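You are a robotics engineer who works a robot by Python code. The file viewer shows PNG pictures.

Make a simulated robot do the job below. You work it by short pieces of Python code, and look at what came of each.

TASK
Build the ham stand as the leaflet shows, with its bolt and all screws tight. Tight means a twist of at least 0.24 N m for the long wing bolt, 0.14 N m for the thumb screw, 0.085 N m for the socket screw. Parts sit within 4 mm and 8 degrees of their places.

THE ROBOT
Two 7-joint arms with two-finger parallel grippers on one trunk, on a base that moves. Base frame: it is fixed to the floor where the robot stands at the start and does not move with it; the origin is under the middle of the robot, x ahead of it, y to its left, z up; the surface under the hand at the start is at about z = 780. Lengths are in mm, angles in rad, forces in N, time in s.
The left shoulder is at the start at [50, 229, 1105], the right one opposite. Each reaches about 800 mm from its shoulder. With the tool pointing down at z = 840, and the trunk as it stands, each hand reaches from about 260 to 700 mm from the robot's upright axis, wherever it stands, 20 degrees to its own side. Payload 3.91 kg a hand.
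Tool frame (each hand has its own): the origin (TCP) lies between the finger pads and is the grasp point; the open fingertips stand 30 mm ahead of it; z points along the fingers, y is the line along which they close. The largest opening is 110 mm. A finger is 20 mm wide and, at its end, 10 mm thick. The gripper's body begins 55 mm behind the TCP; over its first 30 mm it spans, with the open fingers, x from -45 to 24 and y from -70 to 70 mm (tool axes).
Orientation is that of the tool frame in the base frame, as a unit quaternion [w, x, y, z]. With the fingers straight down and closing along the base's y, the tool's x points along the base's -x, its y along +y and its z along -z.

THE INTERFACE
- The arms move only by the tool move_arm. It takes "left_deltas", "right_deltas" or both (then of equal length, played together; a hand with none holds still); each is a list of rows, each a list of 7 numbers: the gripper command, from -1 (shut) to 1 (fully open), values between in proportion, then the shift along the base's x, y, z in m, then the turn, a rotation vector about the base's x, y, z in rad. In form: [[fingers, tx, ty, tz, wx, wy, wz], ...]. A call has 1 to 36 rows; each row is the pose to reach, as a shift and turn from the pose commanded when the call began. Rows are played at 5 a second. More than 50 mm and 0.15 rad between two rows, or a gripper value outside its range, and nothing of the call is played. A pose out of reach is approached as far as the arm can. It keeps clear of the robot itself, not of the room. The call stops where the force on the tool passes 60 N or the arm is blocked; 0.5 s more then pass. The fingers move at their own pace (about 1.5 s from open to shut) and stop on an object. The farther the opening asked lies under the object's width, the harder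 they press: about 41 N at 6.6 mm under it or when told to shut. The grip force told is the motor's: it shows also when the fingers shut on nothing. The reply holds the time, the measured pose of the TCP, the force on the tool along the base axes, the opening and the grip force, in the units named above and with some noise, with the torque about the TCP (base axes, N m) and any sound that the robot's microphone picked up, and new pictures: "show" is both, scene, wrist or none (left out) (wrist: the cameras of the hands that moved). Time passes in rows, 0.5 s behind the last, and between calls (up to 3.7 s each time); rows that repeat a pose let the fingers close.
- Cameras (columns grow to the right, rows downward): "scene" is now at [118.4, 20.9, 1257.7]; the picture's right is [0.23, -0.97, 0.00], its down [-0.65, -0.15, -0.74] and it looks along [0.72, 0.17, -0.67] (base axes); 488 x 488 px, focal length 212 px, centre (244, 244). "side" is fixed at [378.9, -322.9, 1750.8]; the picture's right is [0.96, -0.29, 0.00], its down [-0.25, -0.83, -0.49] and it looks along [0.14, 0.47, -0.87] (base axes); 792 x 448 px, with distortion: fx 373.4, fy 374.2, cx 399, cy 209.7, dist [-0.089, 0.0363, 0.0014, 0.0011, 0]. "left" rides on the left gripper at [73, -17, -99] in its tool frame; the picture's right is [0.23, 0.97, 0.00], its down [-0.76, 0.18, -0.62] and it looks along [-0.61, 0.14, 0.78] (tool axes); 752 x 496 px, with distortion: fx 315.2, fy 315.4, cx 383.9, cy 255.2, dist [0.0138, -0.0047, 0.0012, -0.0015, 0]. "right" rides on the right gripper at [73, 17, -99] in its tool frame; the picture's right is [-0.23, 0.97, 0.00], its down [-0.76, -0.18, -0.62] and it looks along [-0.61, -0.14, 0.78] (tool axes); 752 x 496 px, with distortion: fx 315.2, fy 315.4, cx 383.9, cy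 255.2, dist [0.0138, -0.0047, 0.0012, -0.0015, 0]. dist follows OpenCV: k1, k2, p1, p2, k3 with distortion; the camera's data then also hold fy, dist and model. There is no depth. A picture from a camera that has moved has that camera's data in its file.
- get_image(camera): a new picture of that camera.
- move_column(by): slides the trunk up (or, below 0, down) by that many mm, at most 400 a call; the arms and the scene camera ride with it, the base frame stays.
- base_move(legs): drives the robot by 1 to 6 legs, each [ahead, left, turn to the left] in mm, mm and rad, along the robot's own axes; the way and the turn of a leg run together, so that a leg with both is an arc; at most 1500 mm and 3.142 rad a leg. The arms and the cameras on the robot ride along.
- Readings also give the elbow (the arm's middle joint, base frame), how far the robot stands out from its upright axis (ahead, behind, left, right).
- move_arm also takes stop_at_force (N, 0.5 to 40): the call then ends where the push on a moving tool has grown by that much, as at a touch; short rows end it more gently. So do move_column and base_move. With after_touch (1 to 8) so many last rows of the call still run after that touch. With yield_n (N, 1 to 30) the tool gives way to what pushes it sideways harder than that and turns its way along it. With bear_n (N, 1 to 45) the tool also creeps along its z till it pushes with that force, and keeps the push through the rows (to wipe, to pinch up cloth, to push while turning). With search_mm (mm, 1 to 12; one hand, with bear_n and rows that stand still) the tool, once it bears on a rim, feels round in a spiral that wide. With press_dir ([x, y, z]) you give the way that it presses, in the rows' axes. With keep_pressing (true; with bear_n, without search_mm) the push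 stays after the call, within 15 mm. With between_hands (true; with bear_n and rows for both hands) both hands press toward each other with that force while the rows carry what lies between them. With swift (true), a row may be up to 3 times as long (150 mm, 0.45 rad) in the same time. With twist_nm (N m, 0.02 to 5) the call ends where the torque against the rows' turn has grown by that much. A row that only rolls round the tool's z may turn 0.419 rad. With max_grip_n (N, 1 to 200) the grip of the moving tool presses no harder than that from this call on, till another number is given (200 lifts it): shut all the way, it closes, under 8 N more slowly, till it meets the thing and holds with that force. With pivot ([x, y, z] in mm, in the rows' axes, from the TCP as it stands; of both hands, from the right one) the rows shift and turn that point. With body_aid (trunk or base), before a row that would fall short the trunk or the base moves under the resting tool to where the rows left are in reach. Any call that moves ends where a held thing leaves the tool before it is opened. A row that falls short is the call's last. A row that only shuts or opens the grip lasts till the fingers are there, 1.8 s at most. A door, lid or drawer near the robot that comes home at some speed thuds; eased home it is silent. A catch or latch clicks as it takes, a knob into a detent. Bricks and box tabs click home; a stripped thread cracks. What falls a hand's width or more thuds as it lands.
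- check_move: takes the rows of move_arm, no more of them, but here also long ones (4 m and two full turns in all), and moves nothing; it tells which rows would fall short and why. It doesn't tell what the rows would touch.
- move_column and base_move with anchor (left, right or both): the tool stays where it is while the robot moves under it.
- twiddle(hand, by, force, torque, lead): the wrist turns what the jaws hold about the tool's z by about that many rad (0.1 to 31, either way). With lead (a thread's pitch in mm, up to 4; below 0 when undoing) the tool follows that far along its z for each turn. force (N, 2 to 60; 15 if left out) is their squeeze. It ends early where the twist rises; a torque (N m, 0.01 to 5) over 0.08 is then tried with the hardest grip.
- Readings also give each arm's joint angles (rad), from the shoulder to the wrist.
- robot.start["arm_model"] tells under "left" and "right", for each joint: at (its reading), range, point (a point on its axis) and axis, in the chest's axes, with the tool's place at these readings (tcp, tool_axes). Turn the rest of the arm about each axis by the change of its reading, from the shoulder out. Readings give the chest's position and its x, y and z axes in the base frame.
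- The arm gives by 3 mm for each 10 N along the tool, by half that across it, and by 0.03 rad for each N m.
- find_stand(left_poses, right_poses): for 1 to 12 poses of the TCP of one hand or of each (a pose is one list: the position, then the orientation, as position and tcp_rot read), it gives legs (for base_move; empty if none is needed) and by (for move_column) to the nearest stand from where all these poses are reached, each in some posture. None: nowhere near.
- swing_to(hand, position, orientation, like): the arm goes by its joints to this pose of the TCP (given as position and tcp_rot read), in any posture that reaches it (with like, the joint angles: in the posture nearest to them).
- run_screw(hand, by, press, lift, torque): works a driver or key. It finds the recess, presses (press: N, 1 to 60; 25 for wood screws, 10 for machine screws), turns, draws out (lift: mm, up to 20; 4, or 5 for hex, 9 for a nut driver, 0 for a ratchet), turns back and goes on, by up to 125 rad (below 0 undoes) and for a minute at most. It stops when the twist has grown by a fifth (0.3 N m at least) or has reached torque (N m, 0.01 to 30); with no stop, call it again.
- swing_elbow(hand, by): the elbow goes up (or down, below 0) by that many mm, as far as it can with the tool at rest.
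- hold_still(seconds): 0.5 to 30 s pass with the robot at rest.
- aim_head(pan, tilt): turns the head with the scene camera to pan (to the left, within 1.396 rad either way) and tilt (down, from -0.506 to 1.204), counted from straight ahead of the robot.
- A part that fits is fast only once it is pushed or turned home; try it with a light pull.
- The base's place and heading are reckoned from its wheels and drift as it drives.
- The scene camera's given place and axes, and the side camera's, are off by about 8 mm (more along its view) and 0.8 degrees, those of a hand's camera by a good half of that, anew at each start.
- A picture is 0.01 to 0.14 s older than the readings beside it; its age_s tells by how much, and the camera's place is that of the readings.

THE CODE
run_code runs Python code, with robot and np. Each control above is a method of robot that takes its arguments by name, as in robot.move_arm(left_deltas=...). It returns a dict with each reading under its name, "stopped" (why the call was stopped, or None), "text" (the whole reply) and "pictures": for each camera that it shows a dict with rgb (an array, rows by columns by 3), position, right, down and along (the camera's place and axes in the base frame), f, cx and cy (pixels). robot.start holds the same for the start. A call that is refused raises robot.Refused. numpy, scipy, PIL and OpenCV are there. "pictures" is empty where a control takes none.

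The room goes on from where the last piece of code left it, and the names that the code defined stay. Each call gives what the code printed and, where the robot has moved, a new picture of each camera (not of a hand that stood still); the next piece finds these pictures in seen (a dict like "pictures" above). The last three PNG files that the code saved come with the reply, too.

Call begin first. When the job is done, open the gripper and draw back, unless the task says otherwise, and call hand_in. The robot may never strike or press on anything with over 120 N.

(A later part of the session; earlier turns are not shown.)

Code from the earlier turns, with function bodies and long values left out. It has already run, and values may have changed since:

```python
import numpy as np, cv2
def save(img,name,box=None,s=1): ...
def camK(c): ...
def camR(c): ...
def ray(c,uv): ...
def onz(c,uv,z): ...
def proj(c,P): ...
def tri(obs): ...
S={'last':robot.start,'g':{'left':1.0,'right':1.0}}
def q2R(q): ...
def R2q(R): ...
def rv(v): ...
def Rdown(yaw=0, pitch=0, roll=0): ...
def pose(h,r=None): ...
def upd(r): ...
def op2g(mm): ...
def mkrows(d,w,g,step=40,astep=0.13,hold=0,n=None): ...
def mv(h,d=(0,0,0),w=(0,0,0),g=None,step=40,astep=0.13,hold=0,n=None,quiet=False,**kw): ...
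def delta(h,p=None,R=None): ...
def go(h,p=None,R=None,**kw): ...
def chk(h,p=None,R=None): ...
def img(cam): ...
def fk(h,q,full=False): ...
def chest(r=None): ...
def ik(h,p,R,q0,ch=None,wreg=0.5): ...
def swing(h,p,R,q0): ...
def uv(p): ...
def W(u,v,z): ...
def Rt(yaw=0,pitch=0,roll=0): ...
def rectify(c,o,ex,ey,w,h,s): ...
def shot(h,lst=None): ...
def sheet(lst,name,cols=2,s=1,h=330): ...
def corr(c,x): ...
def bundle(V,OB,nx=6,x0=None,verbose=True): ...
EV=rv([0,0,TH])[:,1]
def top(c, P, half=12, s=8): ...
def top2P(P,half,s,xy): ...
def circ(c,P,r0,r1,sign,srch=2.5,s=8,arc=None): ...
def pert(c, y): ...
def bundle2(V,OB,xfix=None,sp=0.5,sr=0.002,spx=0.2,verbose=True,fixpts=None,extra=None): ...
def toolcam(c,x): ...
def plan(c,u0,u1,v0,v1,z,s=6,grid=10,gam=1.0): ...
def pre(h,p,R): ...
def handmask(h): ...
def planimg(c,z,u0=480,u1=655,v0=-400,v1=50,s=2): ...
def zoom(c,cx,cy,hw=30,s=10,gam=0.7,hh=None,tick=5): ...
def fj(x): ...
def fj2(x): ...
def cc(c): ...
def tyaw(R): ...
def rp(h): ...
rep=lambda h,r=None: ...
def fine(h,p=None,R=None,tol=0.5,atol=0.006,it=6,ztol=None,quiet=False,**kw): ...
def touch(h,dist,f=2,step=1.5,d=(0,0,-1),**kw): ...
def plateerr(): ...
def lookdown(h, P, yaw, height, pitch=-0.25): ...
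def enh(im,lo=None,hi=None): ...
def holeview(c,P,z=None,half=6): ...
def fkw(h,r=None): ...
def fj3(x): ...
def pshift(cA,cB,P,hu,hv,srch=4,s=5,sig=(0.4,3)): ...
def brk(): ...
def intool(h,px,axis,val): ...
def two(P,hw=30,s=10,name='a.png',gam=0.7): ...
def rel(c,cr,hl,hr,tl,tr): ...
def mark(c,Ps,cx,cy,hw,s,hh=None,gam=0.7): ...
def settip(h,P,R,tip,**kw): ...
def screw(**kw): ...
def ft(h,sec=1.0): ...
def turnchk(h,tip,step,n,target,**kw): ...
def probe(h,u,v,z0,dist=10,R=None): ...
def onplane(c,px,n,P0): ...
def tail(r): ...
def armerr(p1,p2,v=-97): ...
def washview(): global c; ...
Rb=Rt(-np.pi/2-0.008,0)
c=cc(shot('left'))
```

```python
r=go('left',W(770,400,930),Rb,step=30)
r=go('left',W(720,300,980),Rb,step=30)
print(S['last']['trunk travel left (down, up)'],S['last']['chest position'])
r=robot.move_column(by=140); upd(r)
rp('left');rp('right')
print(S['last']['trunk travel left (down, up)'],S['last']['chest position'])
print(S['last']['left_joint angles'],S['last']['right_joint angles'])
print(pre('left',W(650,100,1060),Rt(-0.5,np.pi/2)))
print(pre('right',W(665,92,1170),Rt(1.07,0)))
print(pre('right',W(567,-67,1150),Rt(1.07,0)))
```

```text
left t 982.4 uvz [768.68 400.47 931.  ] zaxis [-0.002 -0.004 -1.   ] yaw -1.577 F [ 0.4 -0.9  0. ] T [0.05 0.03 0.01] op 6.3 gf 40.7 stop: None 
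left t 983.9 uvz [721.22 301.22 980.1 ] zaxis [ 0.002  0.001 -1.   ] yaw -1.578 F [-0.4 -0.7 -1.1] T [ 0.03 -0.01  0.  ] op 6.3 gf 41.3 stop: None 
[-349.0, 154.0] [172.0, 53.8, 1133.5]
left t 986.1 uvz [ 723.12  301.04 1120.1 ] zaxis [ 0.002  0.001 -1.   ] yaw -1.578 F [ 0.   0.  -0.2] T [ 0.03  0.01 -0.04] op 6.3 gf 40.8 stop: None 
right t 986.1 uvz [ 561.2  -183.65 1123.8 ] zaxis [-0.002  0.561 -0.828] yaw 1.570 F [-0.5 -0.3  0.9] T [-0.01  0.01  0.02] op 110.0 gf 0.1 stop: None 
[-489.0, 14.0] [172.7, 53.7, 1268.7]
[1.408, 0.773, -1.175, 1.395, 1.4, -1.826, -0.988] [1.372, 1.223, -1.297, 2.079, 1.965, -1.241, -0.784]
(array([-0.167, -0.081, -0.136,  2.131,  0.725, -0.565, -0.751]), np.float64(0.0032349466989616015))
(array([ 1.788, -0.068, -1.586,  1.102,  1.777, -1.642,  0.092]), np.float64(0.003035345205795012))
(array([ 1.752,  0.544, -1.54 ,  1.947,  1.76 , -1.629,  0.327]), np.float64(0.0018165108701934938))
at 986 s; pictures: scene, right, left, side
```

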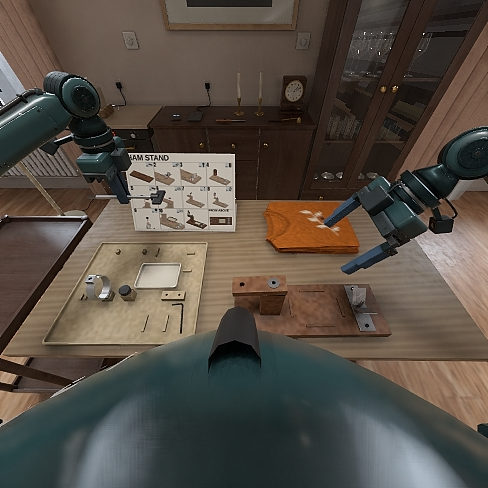

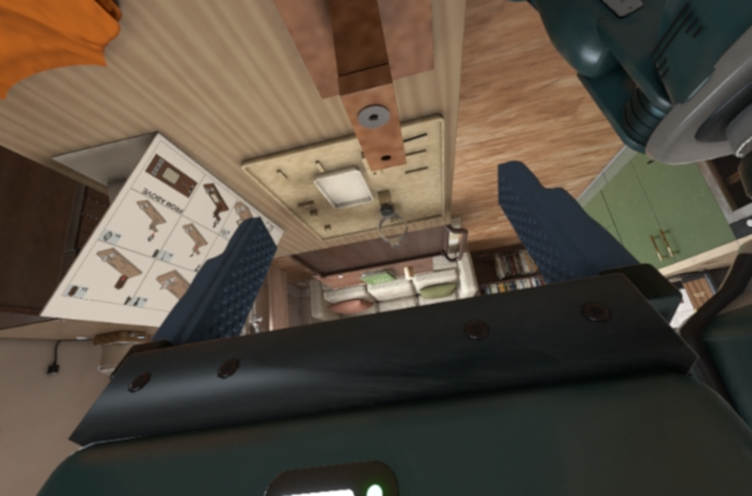

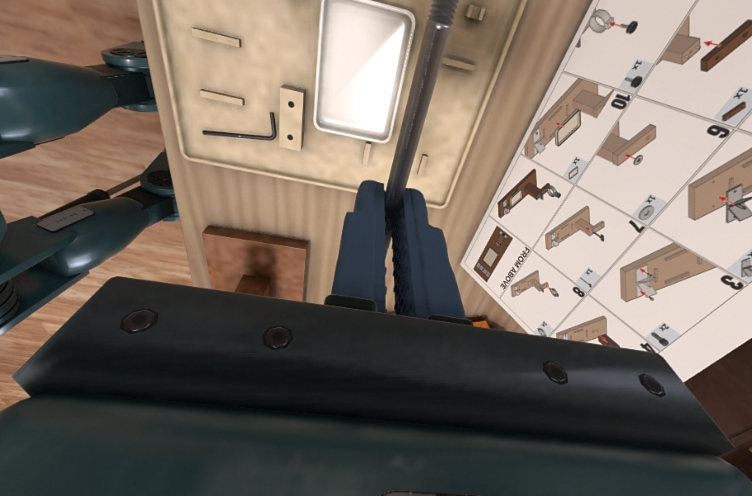

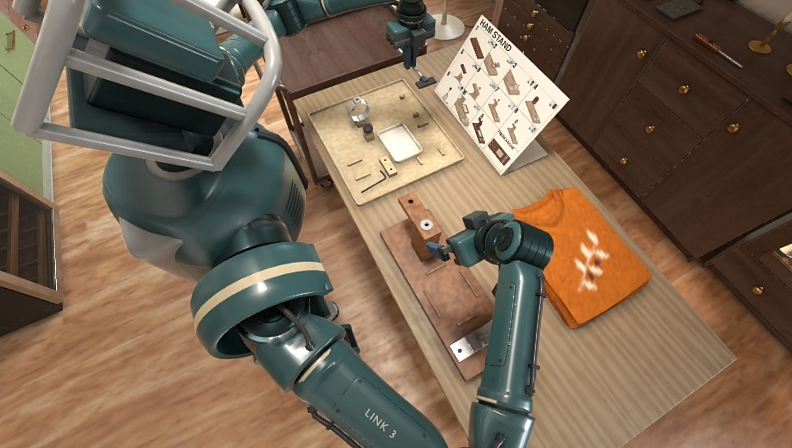

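```python
Rh=Rt(-0.5,np.pi/2)
chk('left',W(650,90,1070),Rh)
r=go('left',W(690,200,1110),Rt(-1.1,0.8),step=25,astep=0.1)
print(r['left_joint angles'],uv(np.array(r['left_elbow'])))
r=go('left',W(640,80,1065),Rh,step=25,astep=0.1)
print(r['left_joint angles'],uv(np.array(r['left_elbow'])))
```

```text
every row is in reach
left t 988.6 uvz [ 687.93  199.91 1111.4 ] zaxis [ 0.323 -0.64  -0.697] yaw -1.103 F [ 0.3 -0.7 -1.4] T [0.   0.   0.02] op 6.3 gf 41.4 stop: None 
[0.983, 1.004, -0.892, 1.836, 1.634, -1.066, -0.438] [ 390.765  497.688 1180.9  ]
left t 991.0 uvz [ 639.7    78.78 1065.7 ] zaxis [ 0.88  -0.475 -0.001] yaw -0.495 F [ 0.3 -0.3 -0.2] T [0.02 0.03 0.01] op 6.3 gf 40.9 stop: None 
[-0.016, 0.367, -0.524, 2.157, -0.183, -0.415, 0.476] [248.323 346.166 976.7  ]
at 991 s; pictures: scene, left, side
```

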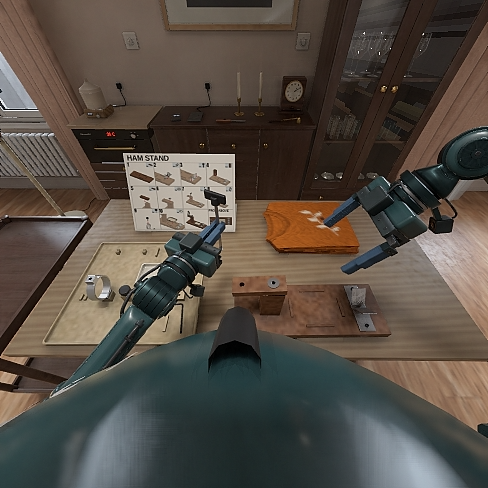

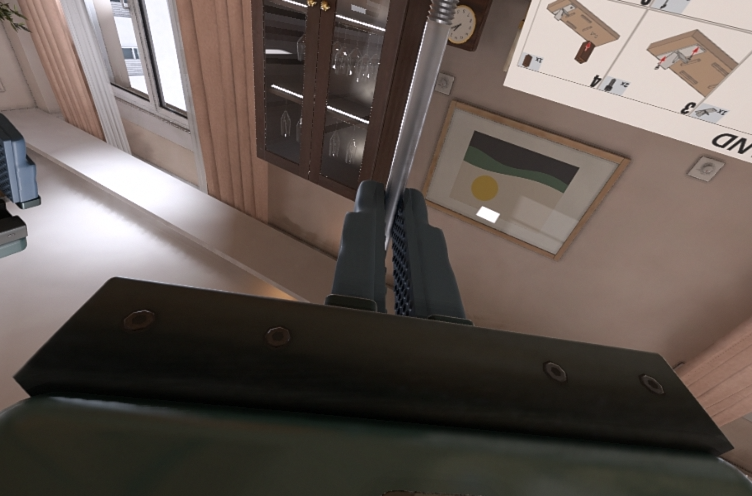

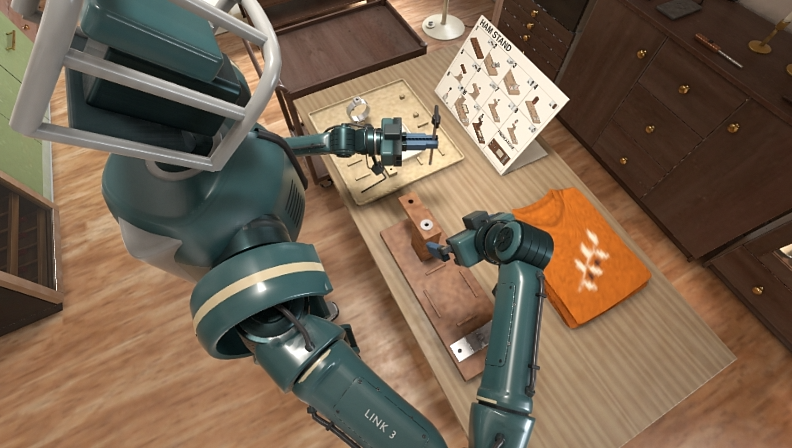

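```python
Rr=Rt(1.07,0)
r=go('right',W(590,-110,1200),Rt(1.3,0.3),g=op2g(50))
r=go('right',W(622,10,1200),Rr)
c1=cc(shot('right'))
print(r['right_joint angles'])
r=go('right',W(655,70.5,1215),Rr)
c2=cc(shot('right'))
print(r['right_joint angles'])
Pw=W(655,70.5,1150)
p1=proj(c1,Pw);p2=proj(c2,Pw);print(p1,p2)
save(zoom(c1,p1[0],p1[1],hw=70,s=6,gam=0.6),'a.png')
save(zoom(c2,p2[0],p2[1],hw=70,s=6,gam=0.6),'b.png')
```

```text
right t 992.3 uvz [ 589.   -110.42 1199.5 ] zaxis [ 0.079  0.278 -0.957] yaw 1.296 F [-0.1  0.6  0.1] T [-0.01  0.    0.02] op 49.7 gf 0.1 stop: None 
right t 993.5 uvz [ 621.45   11.36 1199.4 ] zaxis [ 0.001  0.003 -1.   ] yaw 1.077 F [-0.5  1.5 -0.3] T [ 0.02 -0.05  0.03] op 49.7 gf 0.0 stop: None 
[1.785, 0.237, -1.466, 1.525, 1.775, -1.73, 0.227]
right t 994.9 uvz [ 653.92   70.39 1214.8 ] zaxis [-0.001 -0.003 -1.   ] yaw 1.070 F [0.2 0.5 0.1] T [-0.   -0.01  0.  ] op 49.7 gf 0.1 stop: None 
[1.822, -0.003, -1.48, 1.166, 1.77, -1.752, 0.115]
[401.049 282.868] [380.862 180.898]
at 995 s; pictures: scene, right, side, a.png, b.png
```

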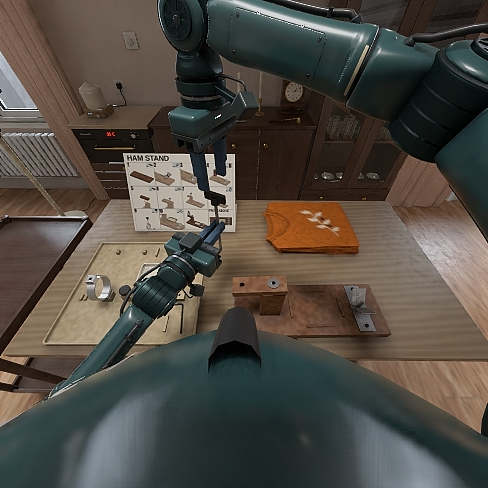

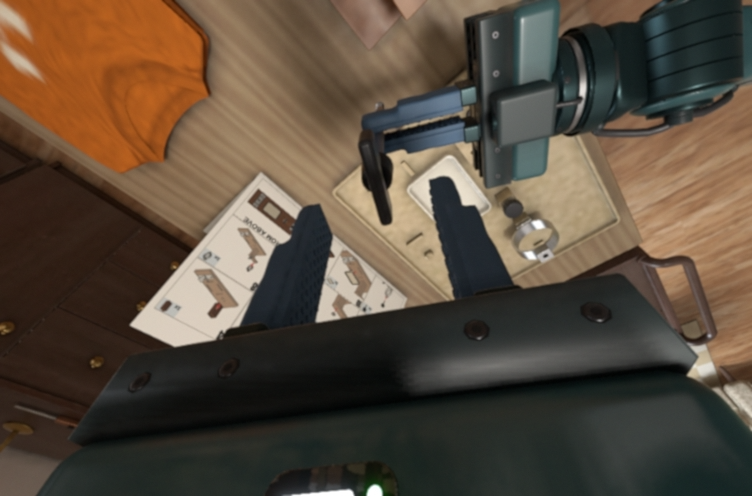

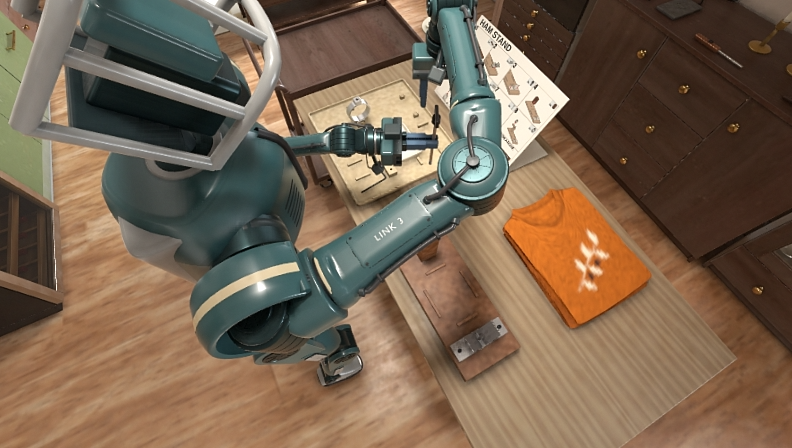

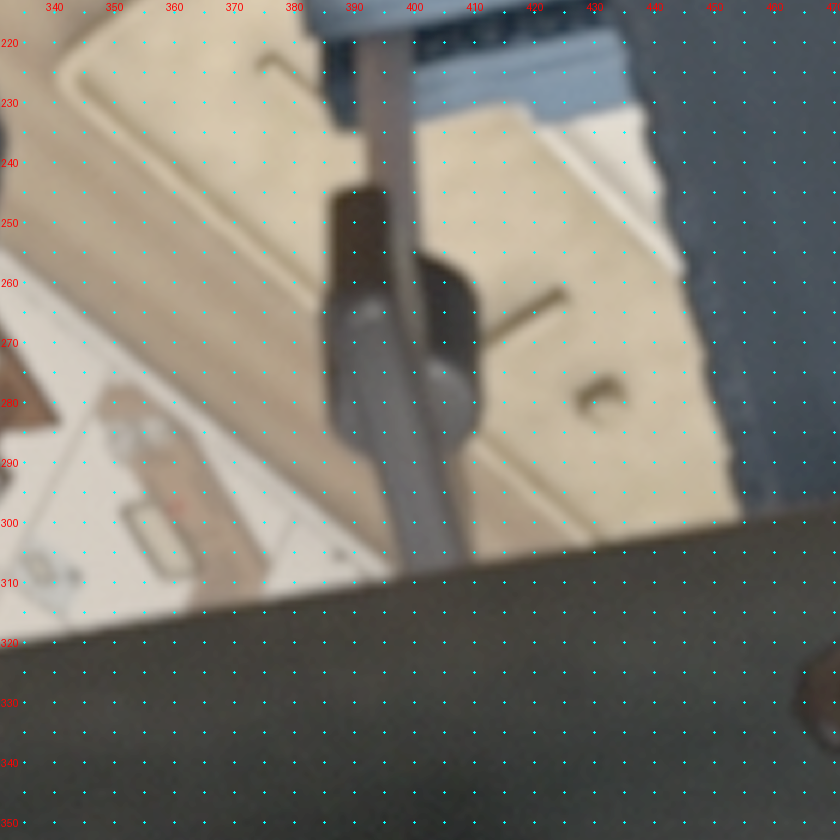

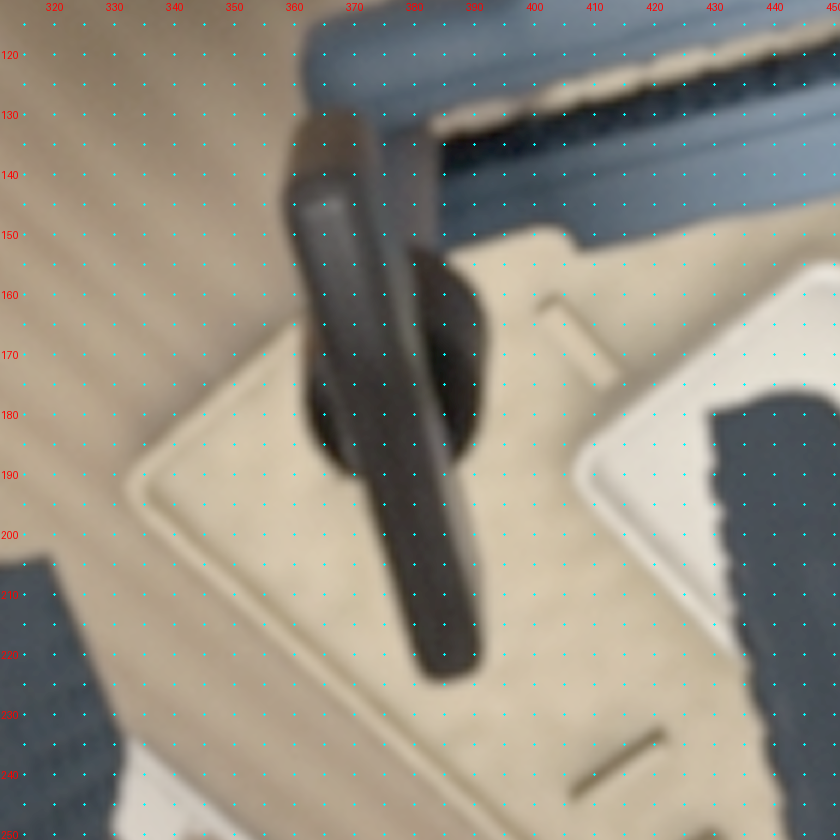

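```python
res=tri([(c1,(392.8,264.0)),(c2,(364.8,144.5))])
print(res)
Pn=res[0] if isinstance(res,tuple) else res
print(uv(Pn))
for zt in [Pn[2],1158]:
    A=onz(c2,(364.3,143.0),zt);B=onz(c2,(385.8,223.8),zt)
    print(zt,uv(A),uv(B),np.linalg.norm(A-B),uv((A+B)/2),np.arctan2(*(uv(B)-uv(A))[[1,0]]))
# hub top circle
print(uv(onz(c2,(376.8,179),1152)))
pl,Rl=pose('left')[:2]
print(type(Rl))
```

```text
(array([ 621.968,  175.1  , 1159.033]), [0.75, 0.75])
[ 644.357   48.043 1159.033]
1159.0327870216636 [ 644.698   46.998 1159.033] [ 668.193   89.432 1159.033] 48.504278279887956 [ 656.446   68.215 1159.033] 1.06514126886362
1158 [ 644.978   47.22  1158.   ] [ 668.627   89.933 1158.   ] 48.823405265274786 [ 656.802   68.576 1158.   ] 1.065141268863616
[ 655.286   67.46  1152.   ]
<class 'numpy.ndarray'>
at 995 s; pictures: none, as the robot has not moved
```

```python
Rr=Rt(1.065,0)
r=go('right',W(656.2,68,1195),Rr,g=op2g(36))
r=go('right',W(656.2,68,1166.5),Rr,stop_at_force=5)
r=fine('right',W(656.2,68,1166.5),Rr,tol=0.8,it=3)
c2=cc(shot('right'))
save(zoom(c2,390,225,hw=80,s=5,gam=0.6),'b.png')
```

```text
right t 996.1 uvz [ 657.29   67.87 1196.  ] zaxis [ 0.001 -0.002 -1.   ] yaw 1.060 F [-0.9 -1.   0.3] T [0.   0.01 0.  ] op 35.7 gf 0.0 stop: None 
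right t 997.6 uvz [ 657.11   67.5  1166.1 ] zaxis [-0.008 -0.002 -1.   ] yaw 1.070 F [-0.3 -1.2 -0.3] T [0.01 0.02 0.06] op 35.7 gf 0.1 stop: None 
right t 998.7 uvz [ 655.62   67.7  1167.3 ] zaxis [ 0.002 -0.004 -1.   ] yaw 1.061 F [-0.3  0.4  0.1] T [ 0.03 -0.01 -0.01] op 35.7 gf 0.0 stop: None
at 999 s; pictures: scene, right, side, b.png
```

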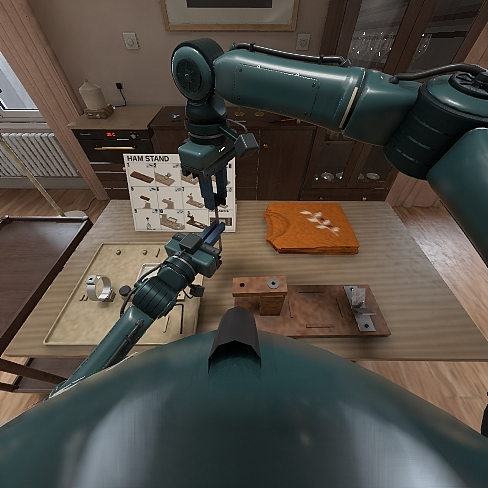

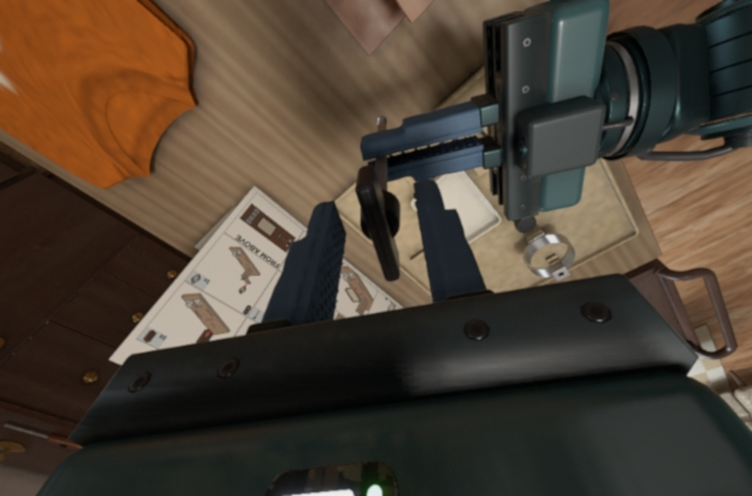

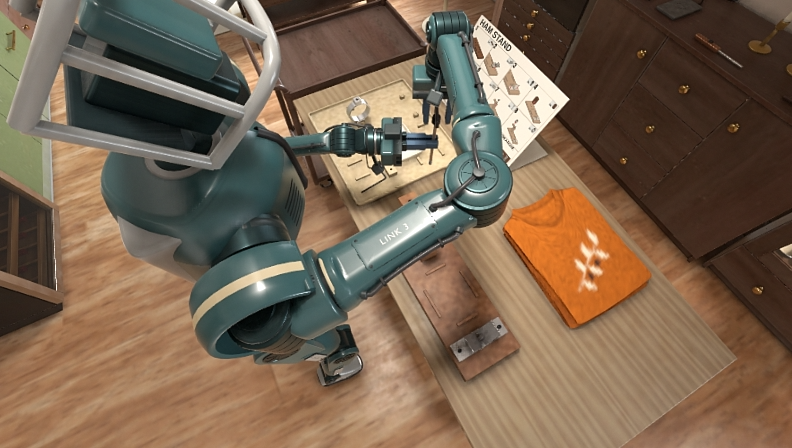

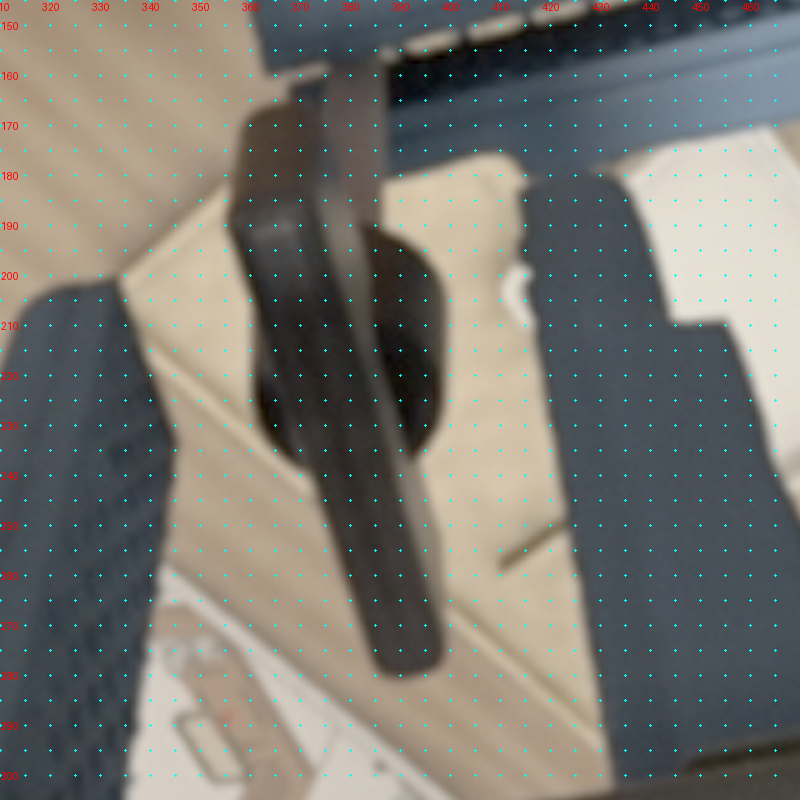

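```python
A=intool('right',(365.3,187.5),2,8.5);B=intool('right',(392.5,279),2,8.5)
print(A,B,(A+B)/2,np.linalg.norm(A-B))
print('tip',intool('right',(381,119),2,188))
r=mv('right',g=-1,hold=8)
rp('left')
```

```text
[23.698  1.15   8.5  ] [-24.907   1.188   8.5  ] [-0.605  1.169  8.5  ] 48.60515523438911
tip [ -0.598   1.775 188.   ]
right t 1001.6 uvz [ 655.64   67.8  1167.1 ] zaxis [ 0.001 -0.002 -1.   ] yaw 1.061 F [-1.3  0.4  0.3] T [-0.01  0.    0.01] op 17.5 gf 41.4 stop: None 
left t 1001.6 uvz [ 639.77   81.11 1065.1 ] zaxis [ 0.879 -0.476 -0.004] yaw -0.497 F [ 0.3  0.4 -0.3] T [0.03 0.09 0.03] op 6.3 gf 40.7 stop: None
at 1002 s; pictures: scene, right, side
```

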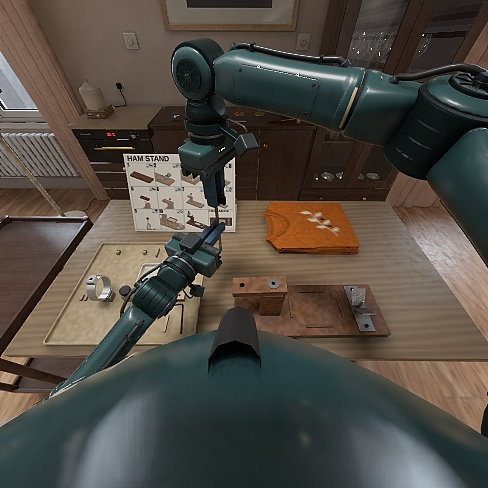

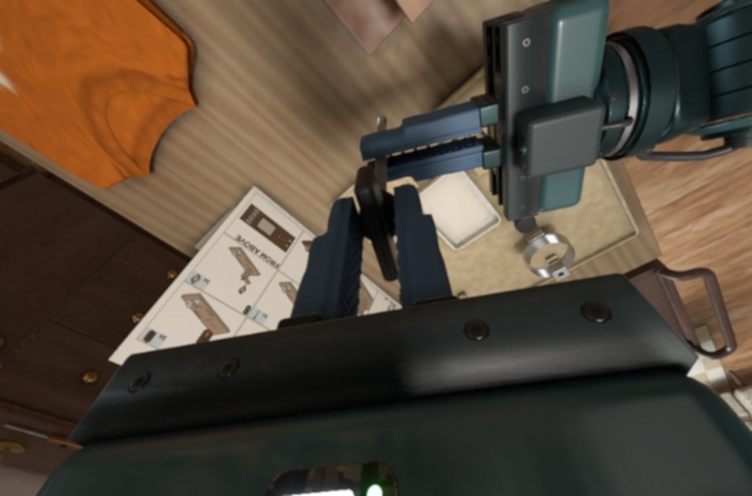

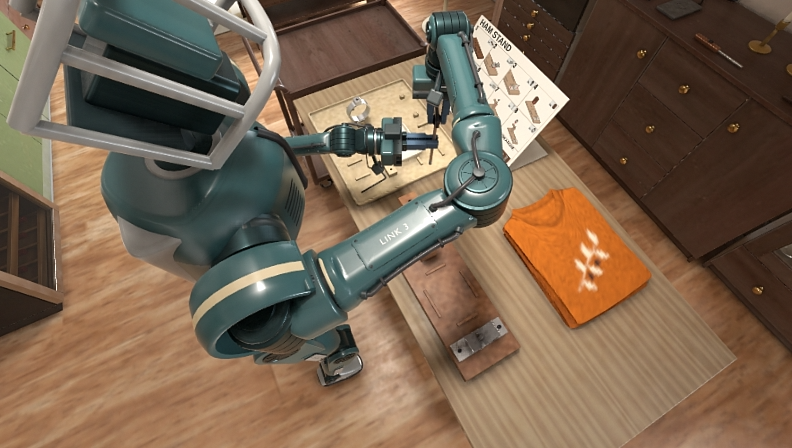

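```python
r=mv('left',g=op2g(50),hold=5)
pl,Rl=pose('left')[:2]
r=mv('left',d=-Rl[:,2]*70)
rp('right')
r=go('left',W(575,170,1075),Rt(-1.0,1.1),g=1,step=25,astep=0.1)
print(r['left_joint angles'],uv(np.array(r['left_elbow'])))
print(pre('left',W(575,60,1010),Rt(-np.pi/2,0.55)))
chk('left',W(575,60,1010),Rt(-np.pi/2,0.55))
```

```text
left t 1003.6 uvz [ 639.77   81.11 1065.1 ] zaxis [ 0.88  -0.475 -0.004] yaw -0.495 F [ 0.5 -0.4 -0.1] T [ 0.02 -0.01 -0.04] op 49.3 gf 0.1 stop: None 
left t 1004.5 uvz [ 576.94  112.93 1065.  ] zaxis [ 0.879 -0.476 -0.004] yaw -0.497 F [-0.5 -0.5 -0.4] T [-0.01  0.04  0.01] op 49.3 gf 0.1 stop: None 
right t 1004.5 uvz [ 655.72   67.68 1166.8 ] zaxis [ 0.001 -0.002 -1.   ] yaw 1.061 F [0.1 0.1 0.1] T [-0.01 -0.01  0.03] op 17.5 gf 40.9 stop: None 
left t 1006.9 uvz [ 578.12  169.63 1073.3 ] zaxis [ 0.485 -0.752 -0.446] yaw -0.999 F [-0.1 -0.3 -0.3] T [-0.01 -0.02  0.  ] op 110.1 gf 0.0 stop: None 
[0.74, 1.349, -1.129, 2.309, 1.293, -0.304, -0.112] [ 300.221  544.305 1213.1  ]
(array([ 1.122,  0.732, -1.375,  1.986,  1.424, -1.085, -0.389]), np.float64(0.0016831515679927372))
every row is in reach
at 1007 s; pictures: scene, left, side
```

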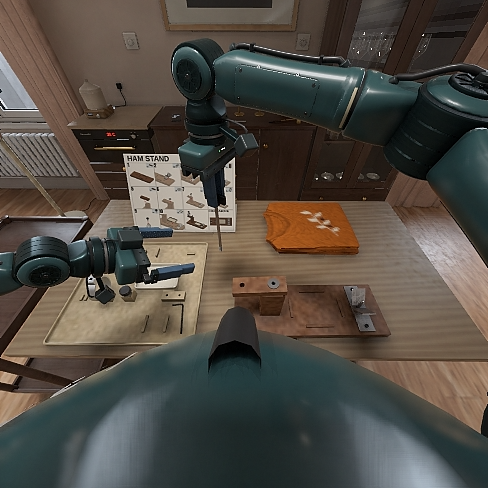

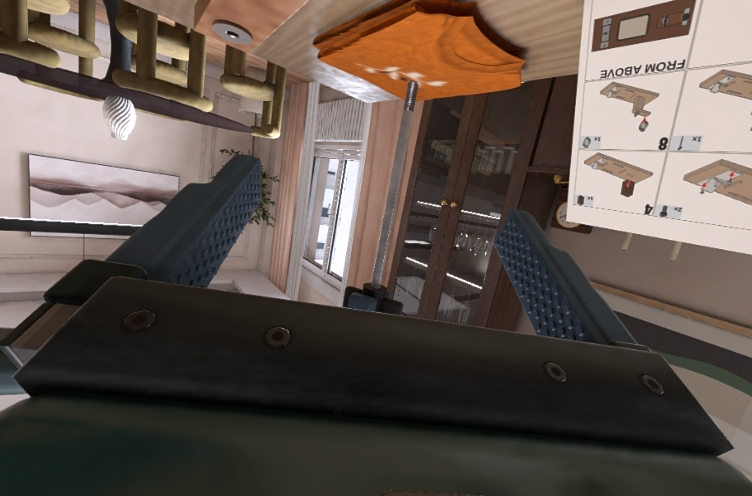

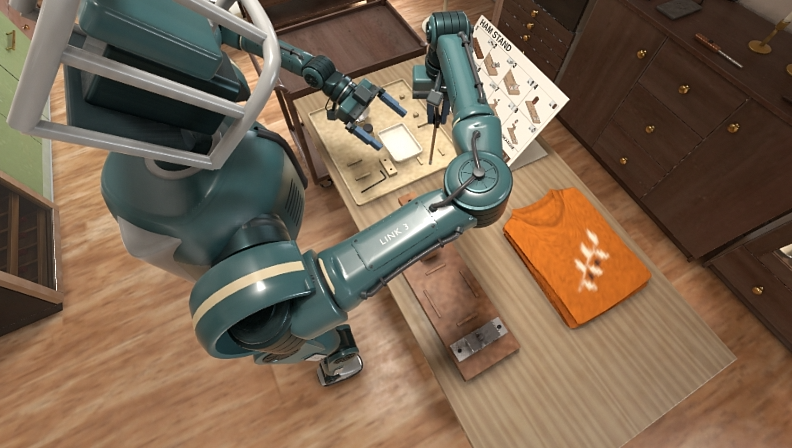

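```python
R0=Rt(0,0)
r=go('right',W(567,-65,1170),R0,step=25,astep=0.1)
print(r['right_joint angles'])
r=go('left',W(578,50,1015),Rt(-np.pi/2,0.45),step=25,astep=0.1)
print(r['left_joint angles'],uv(np.array(r['left_elbow'])))
c=cc(shot('left')); cr=cc(shot('right'))
P=W(567,-65,965)
pL=proj(c,P);pR=proj(cr,P);print(pL,pR)
save(zoom(c,pL[0],pL[1],hw=45,s=10,gam=0.7),'a.png')
save(zoom(cr,pR[0],pR[1],hw=30,s=14,gam=0.7),'b.png')
```

```text
right t 1009.6 uvz [ 565.74  -66.11 1171.4 ] zaxis [ 0.004 -0.002 -1.   ] yaw 0.002 F [ 0.4 -0.2  0. ] T [0. 0. 0.] op 17.5 gf 40.7 stop: None 
[1.827, 0.534, -1.559, 1.929, 1.824, -1.628, 1.386]
left t 1011.9 uvz [ 574.83   49.69 1015.7 ] zaxis [ 0.001 -0.429 -0.903] yaw -1.568 F [ 0.3  0.1 -0.1] T [-0.   -0.01  0.01] op 110.1 gf 0.1 stop: None 
[1.145, 0.644, -1.346, 1.97, 1.372, -1.239, -0.295] [ 473.815  413.102 1166.   ]
[352.334 250.831] [380.323 114.066]
at 1013 s; pictures: scene, right, left, side, a.png, b.png
```

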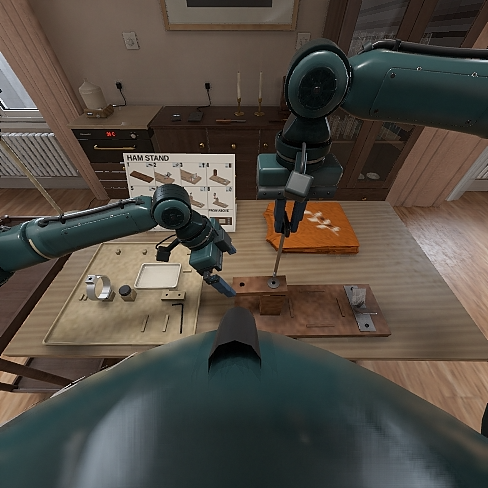

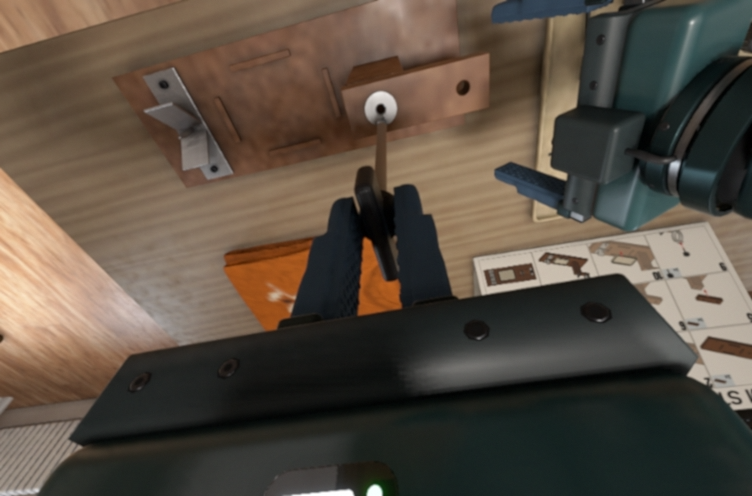

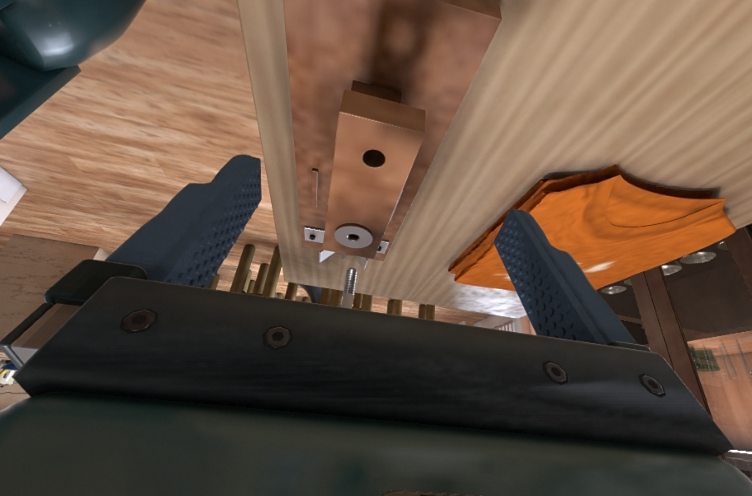

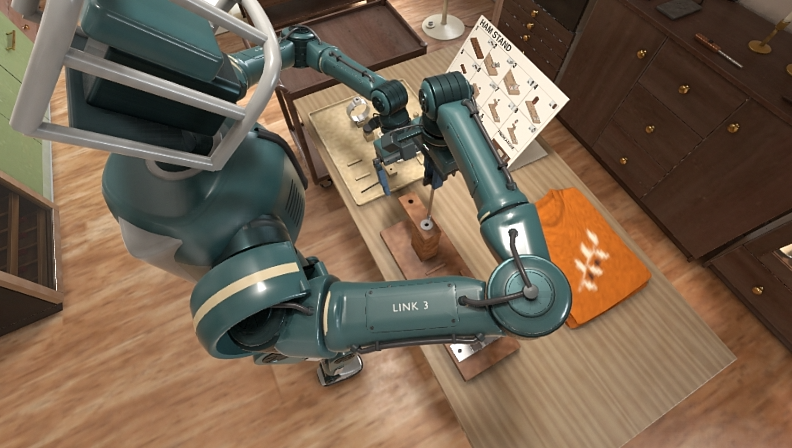

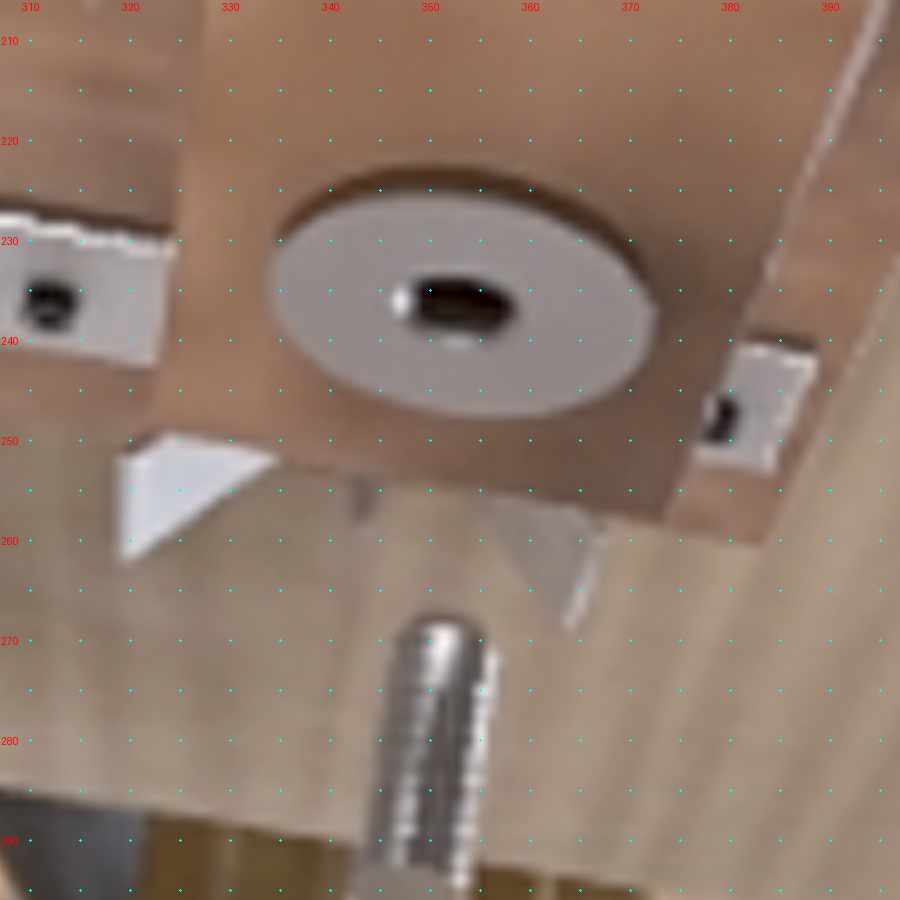

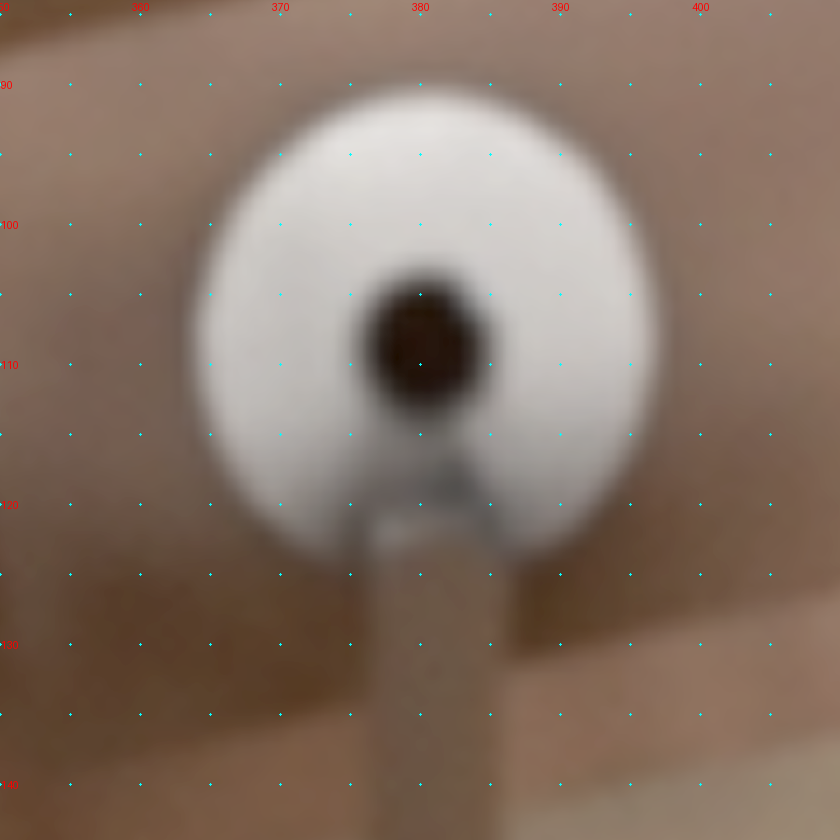

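```python
e=rel(c,cr,(353.1,236.6),(380.3,108.5),(351.3,270),(380.8,119))
print(e)
r=mv('right',d=np.array([e[0]*0.9,e[1]*0.9,e[2]+6]),step=10)
def bview(z=955,hwl=30,hwr=22):
    global c,cr
    c=cc(shot('left')); cr=cc(shot('right'))
    P=W(567,-65,z)
    pL=proj(c,P);pR=proj(cr,P)
    save(zoom(c,round(pL[0]),round(pL[1]),hw=hwl,s=14,gam=0.7),'a.png')
    save(zoom(cr,round(pR[0]),round(pR[1]),hw=hwr,s=18,gam=0.7),'b.png')
bview()
```

```text
hole [565.606 -64.694 952.601] [0.31, 0.31] tip [567.737 -64.581 980.967] [0.66, 0.66] tip-hole [ 2.131  0.113 28.366]
[ -2.066  -0.534 -28.366]
right t 1013.8 uvz [ 563.41  -64.52 1148.9 ] zaxis [ 0.002 -0.002 -1.   ] yaw 0.006 F [ 0.2 -0.5 -1.1] T [0.02 0.01 0.02] op 17.5 gf 40.6 stop: None
at 1015 s; pictures: scene, right, side, a.png, b.png
```

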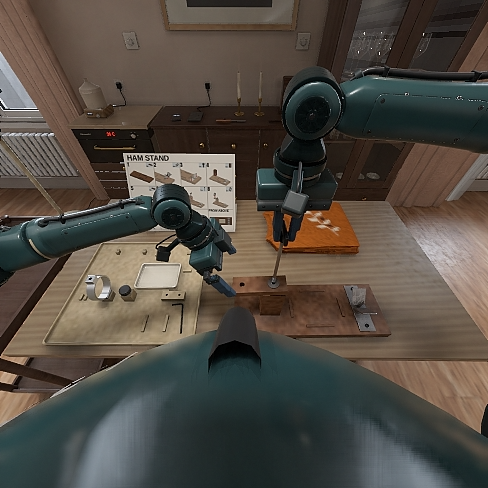

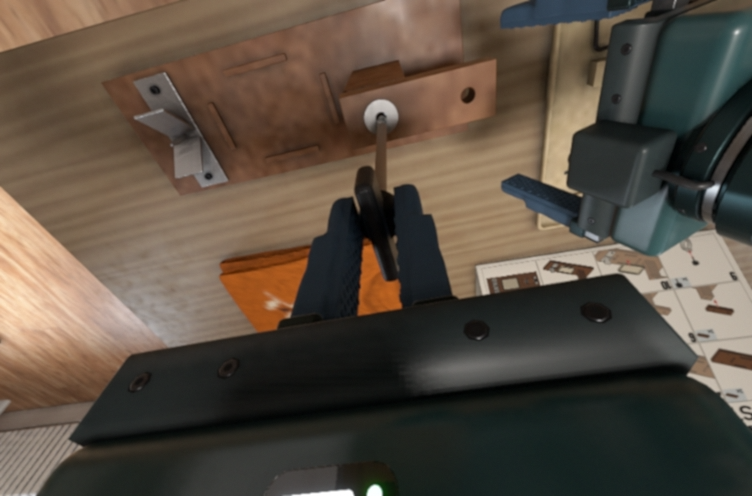

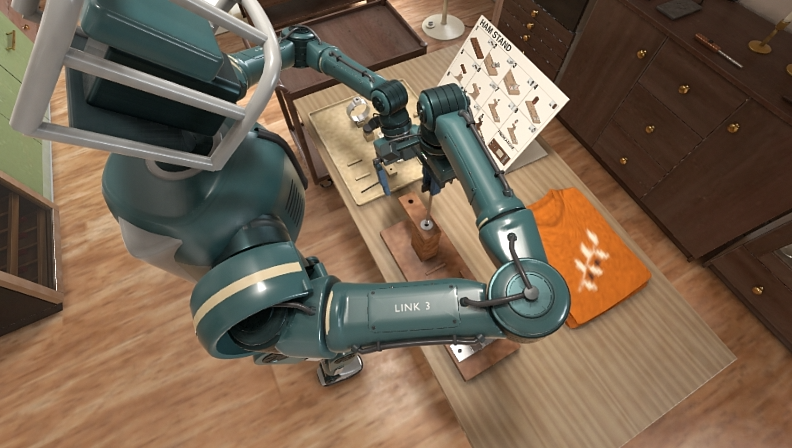

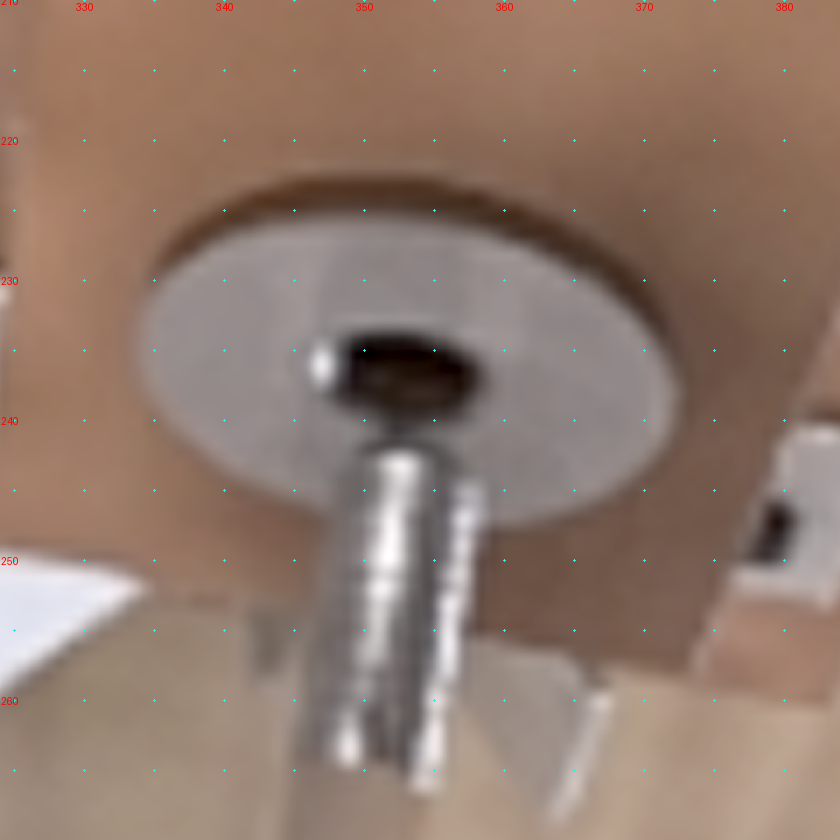

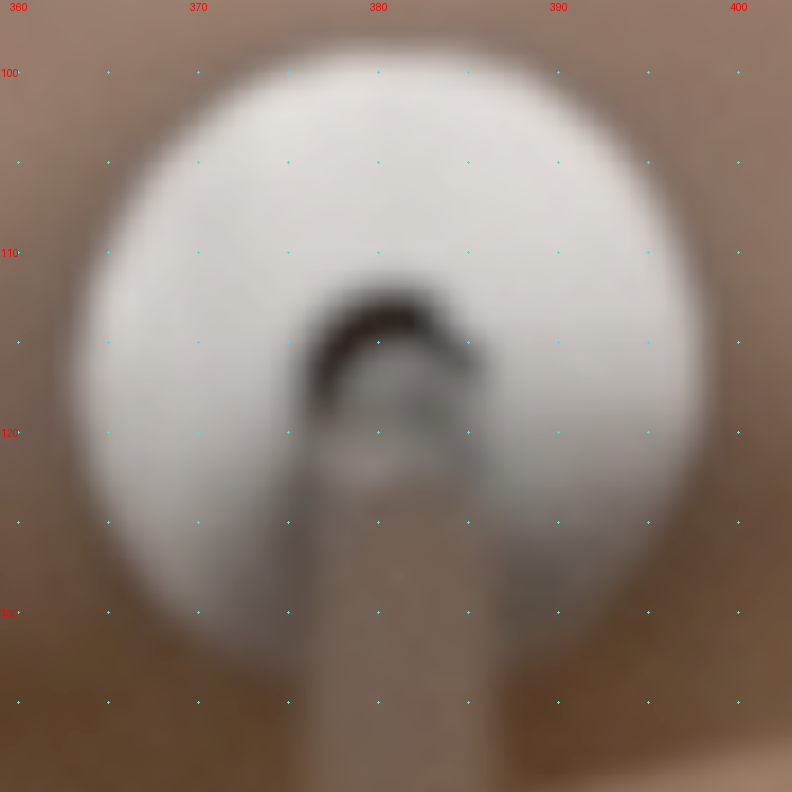

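```python
e=rel(c,cr,(353.1,236.6),(380.6,116.9),(352.9,244),(381.3,119))
r=mv('right',d=np.array([e[0],e[1],-4])+EV*-0.3,n=3)
r=touch('right',22,f=3,step=1.5)
bview()
```

```text
hole [566.165 -65.154 952.525] [0.22, 0.22] tip [566.568 -64.556 959.277] [0.09, 0.09] tip-hole [0.402 0.597 6.752]
right t 1015.6 uvz [ 565.25  -66.52 1145.  ] zaxis [ 0.004 -0.004 -1.   ] yaw 0.006 F [ 1.  -0.3 -0.1] T [-0.02  0.01  0.  ] op 17.5 gf 41.0 stop: None 
right t 1017.5 uvz [ 565.48  -67.39 1138.8 ] zaxis [ 0.003 -0.006 -1.   ] yaw 0.006 F [-0.1 -0.6  0.5] T [-0.1   0.05  0.01] op 17.5 gf 40.7 stop: stopped in row 7 (right hand): the force on the tool changed by as much as was asked; the commanded pose now lies on the row's line, as far along as the tool got
at 1018 s; pictures: scene, right, side, a.png, b.png
```

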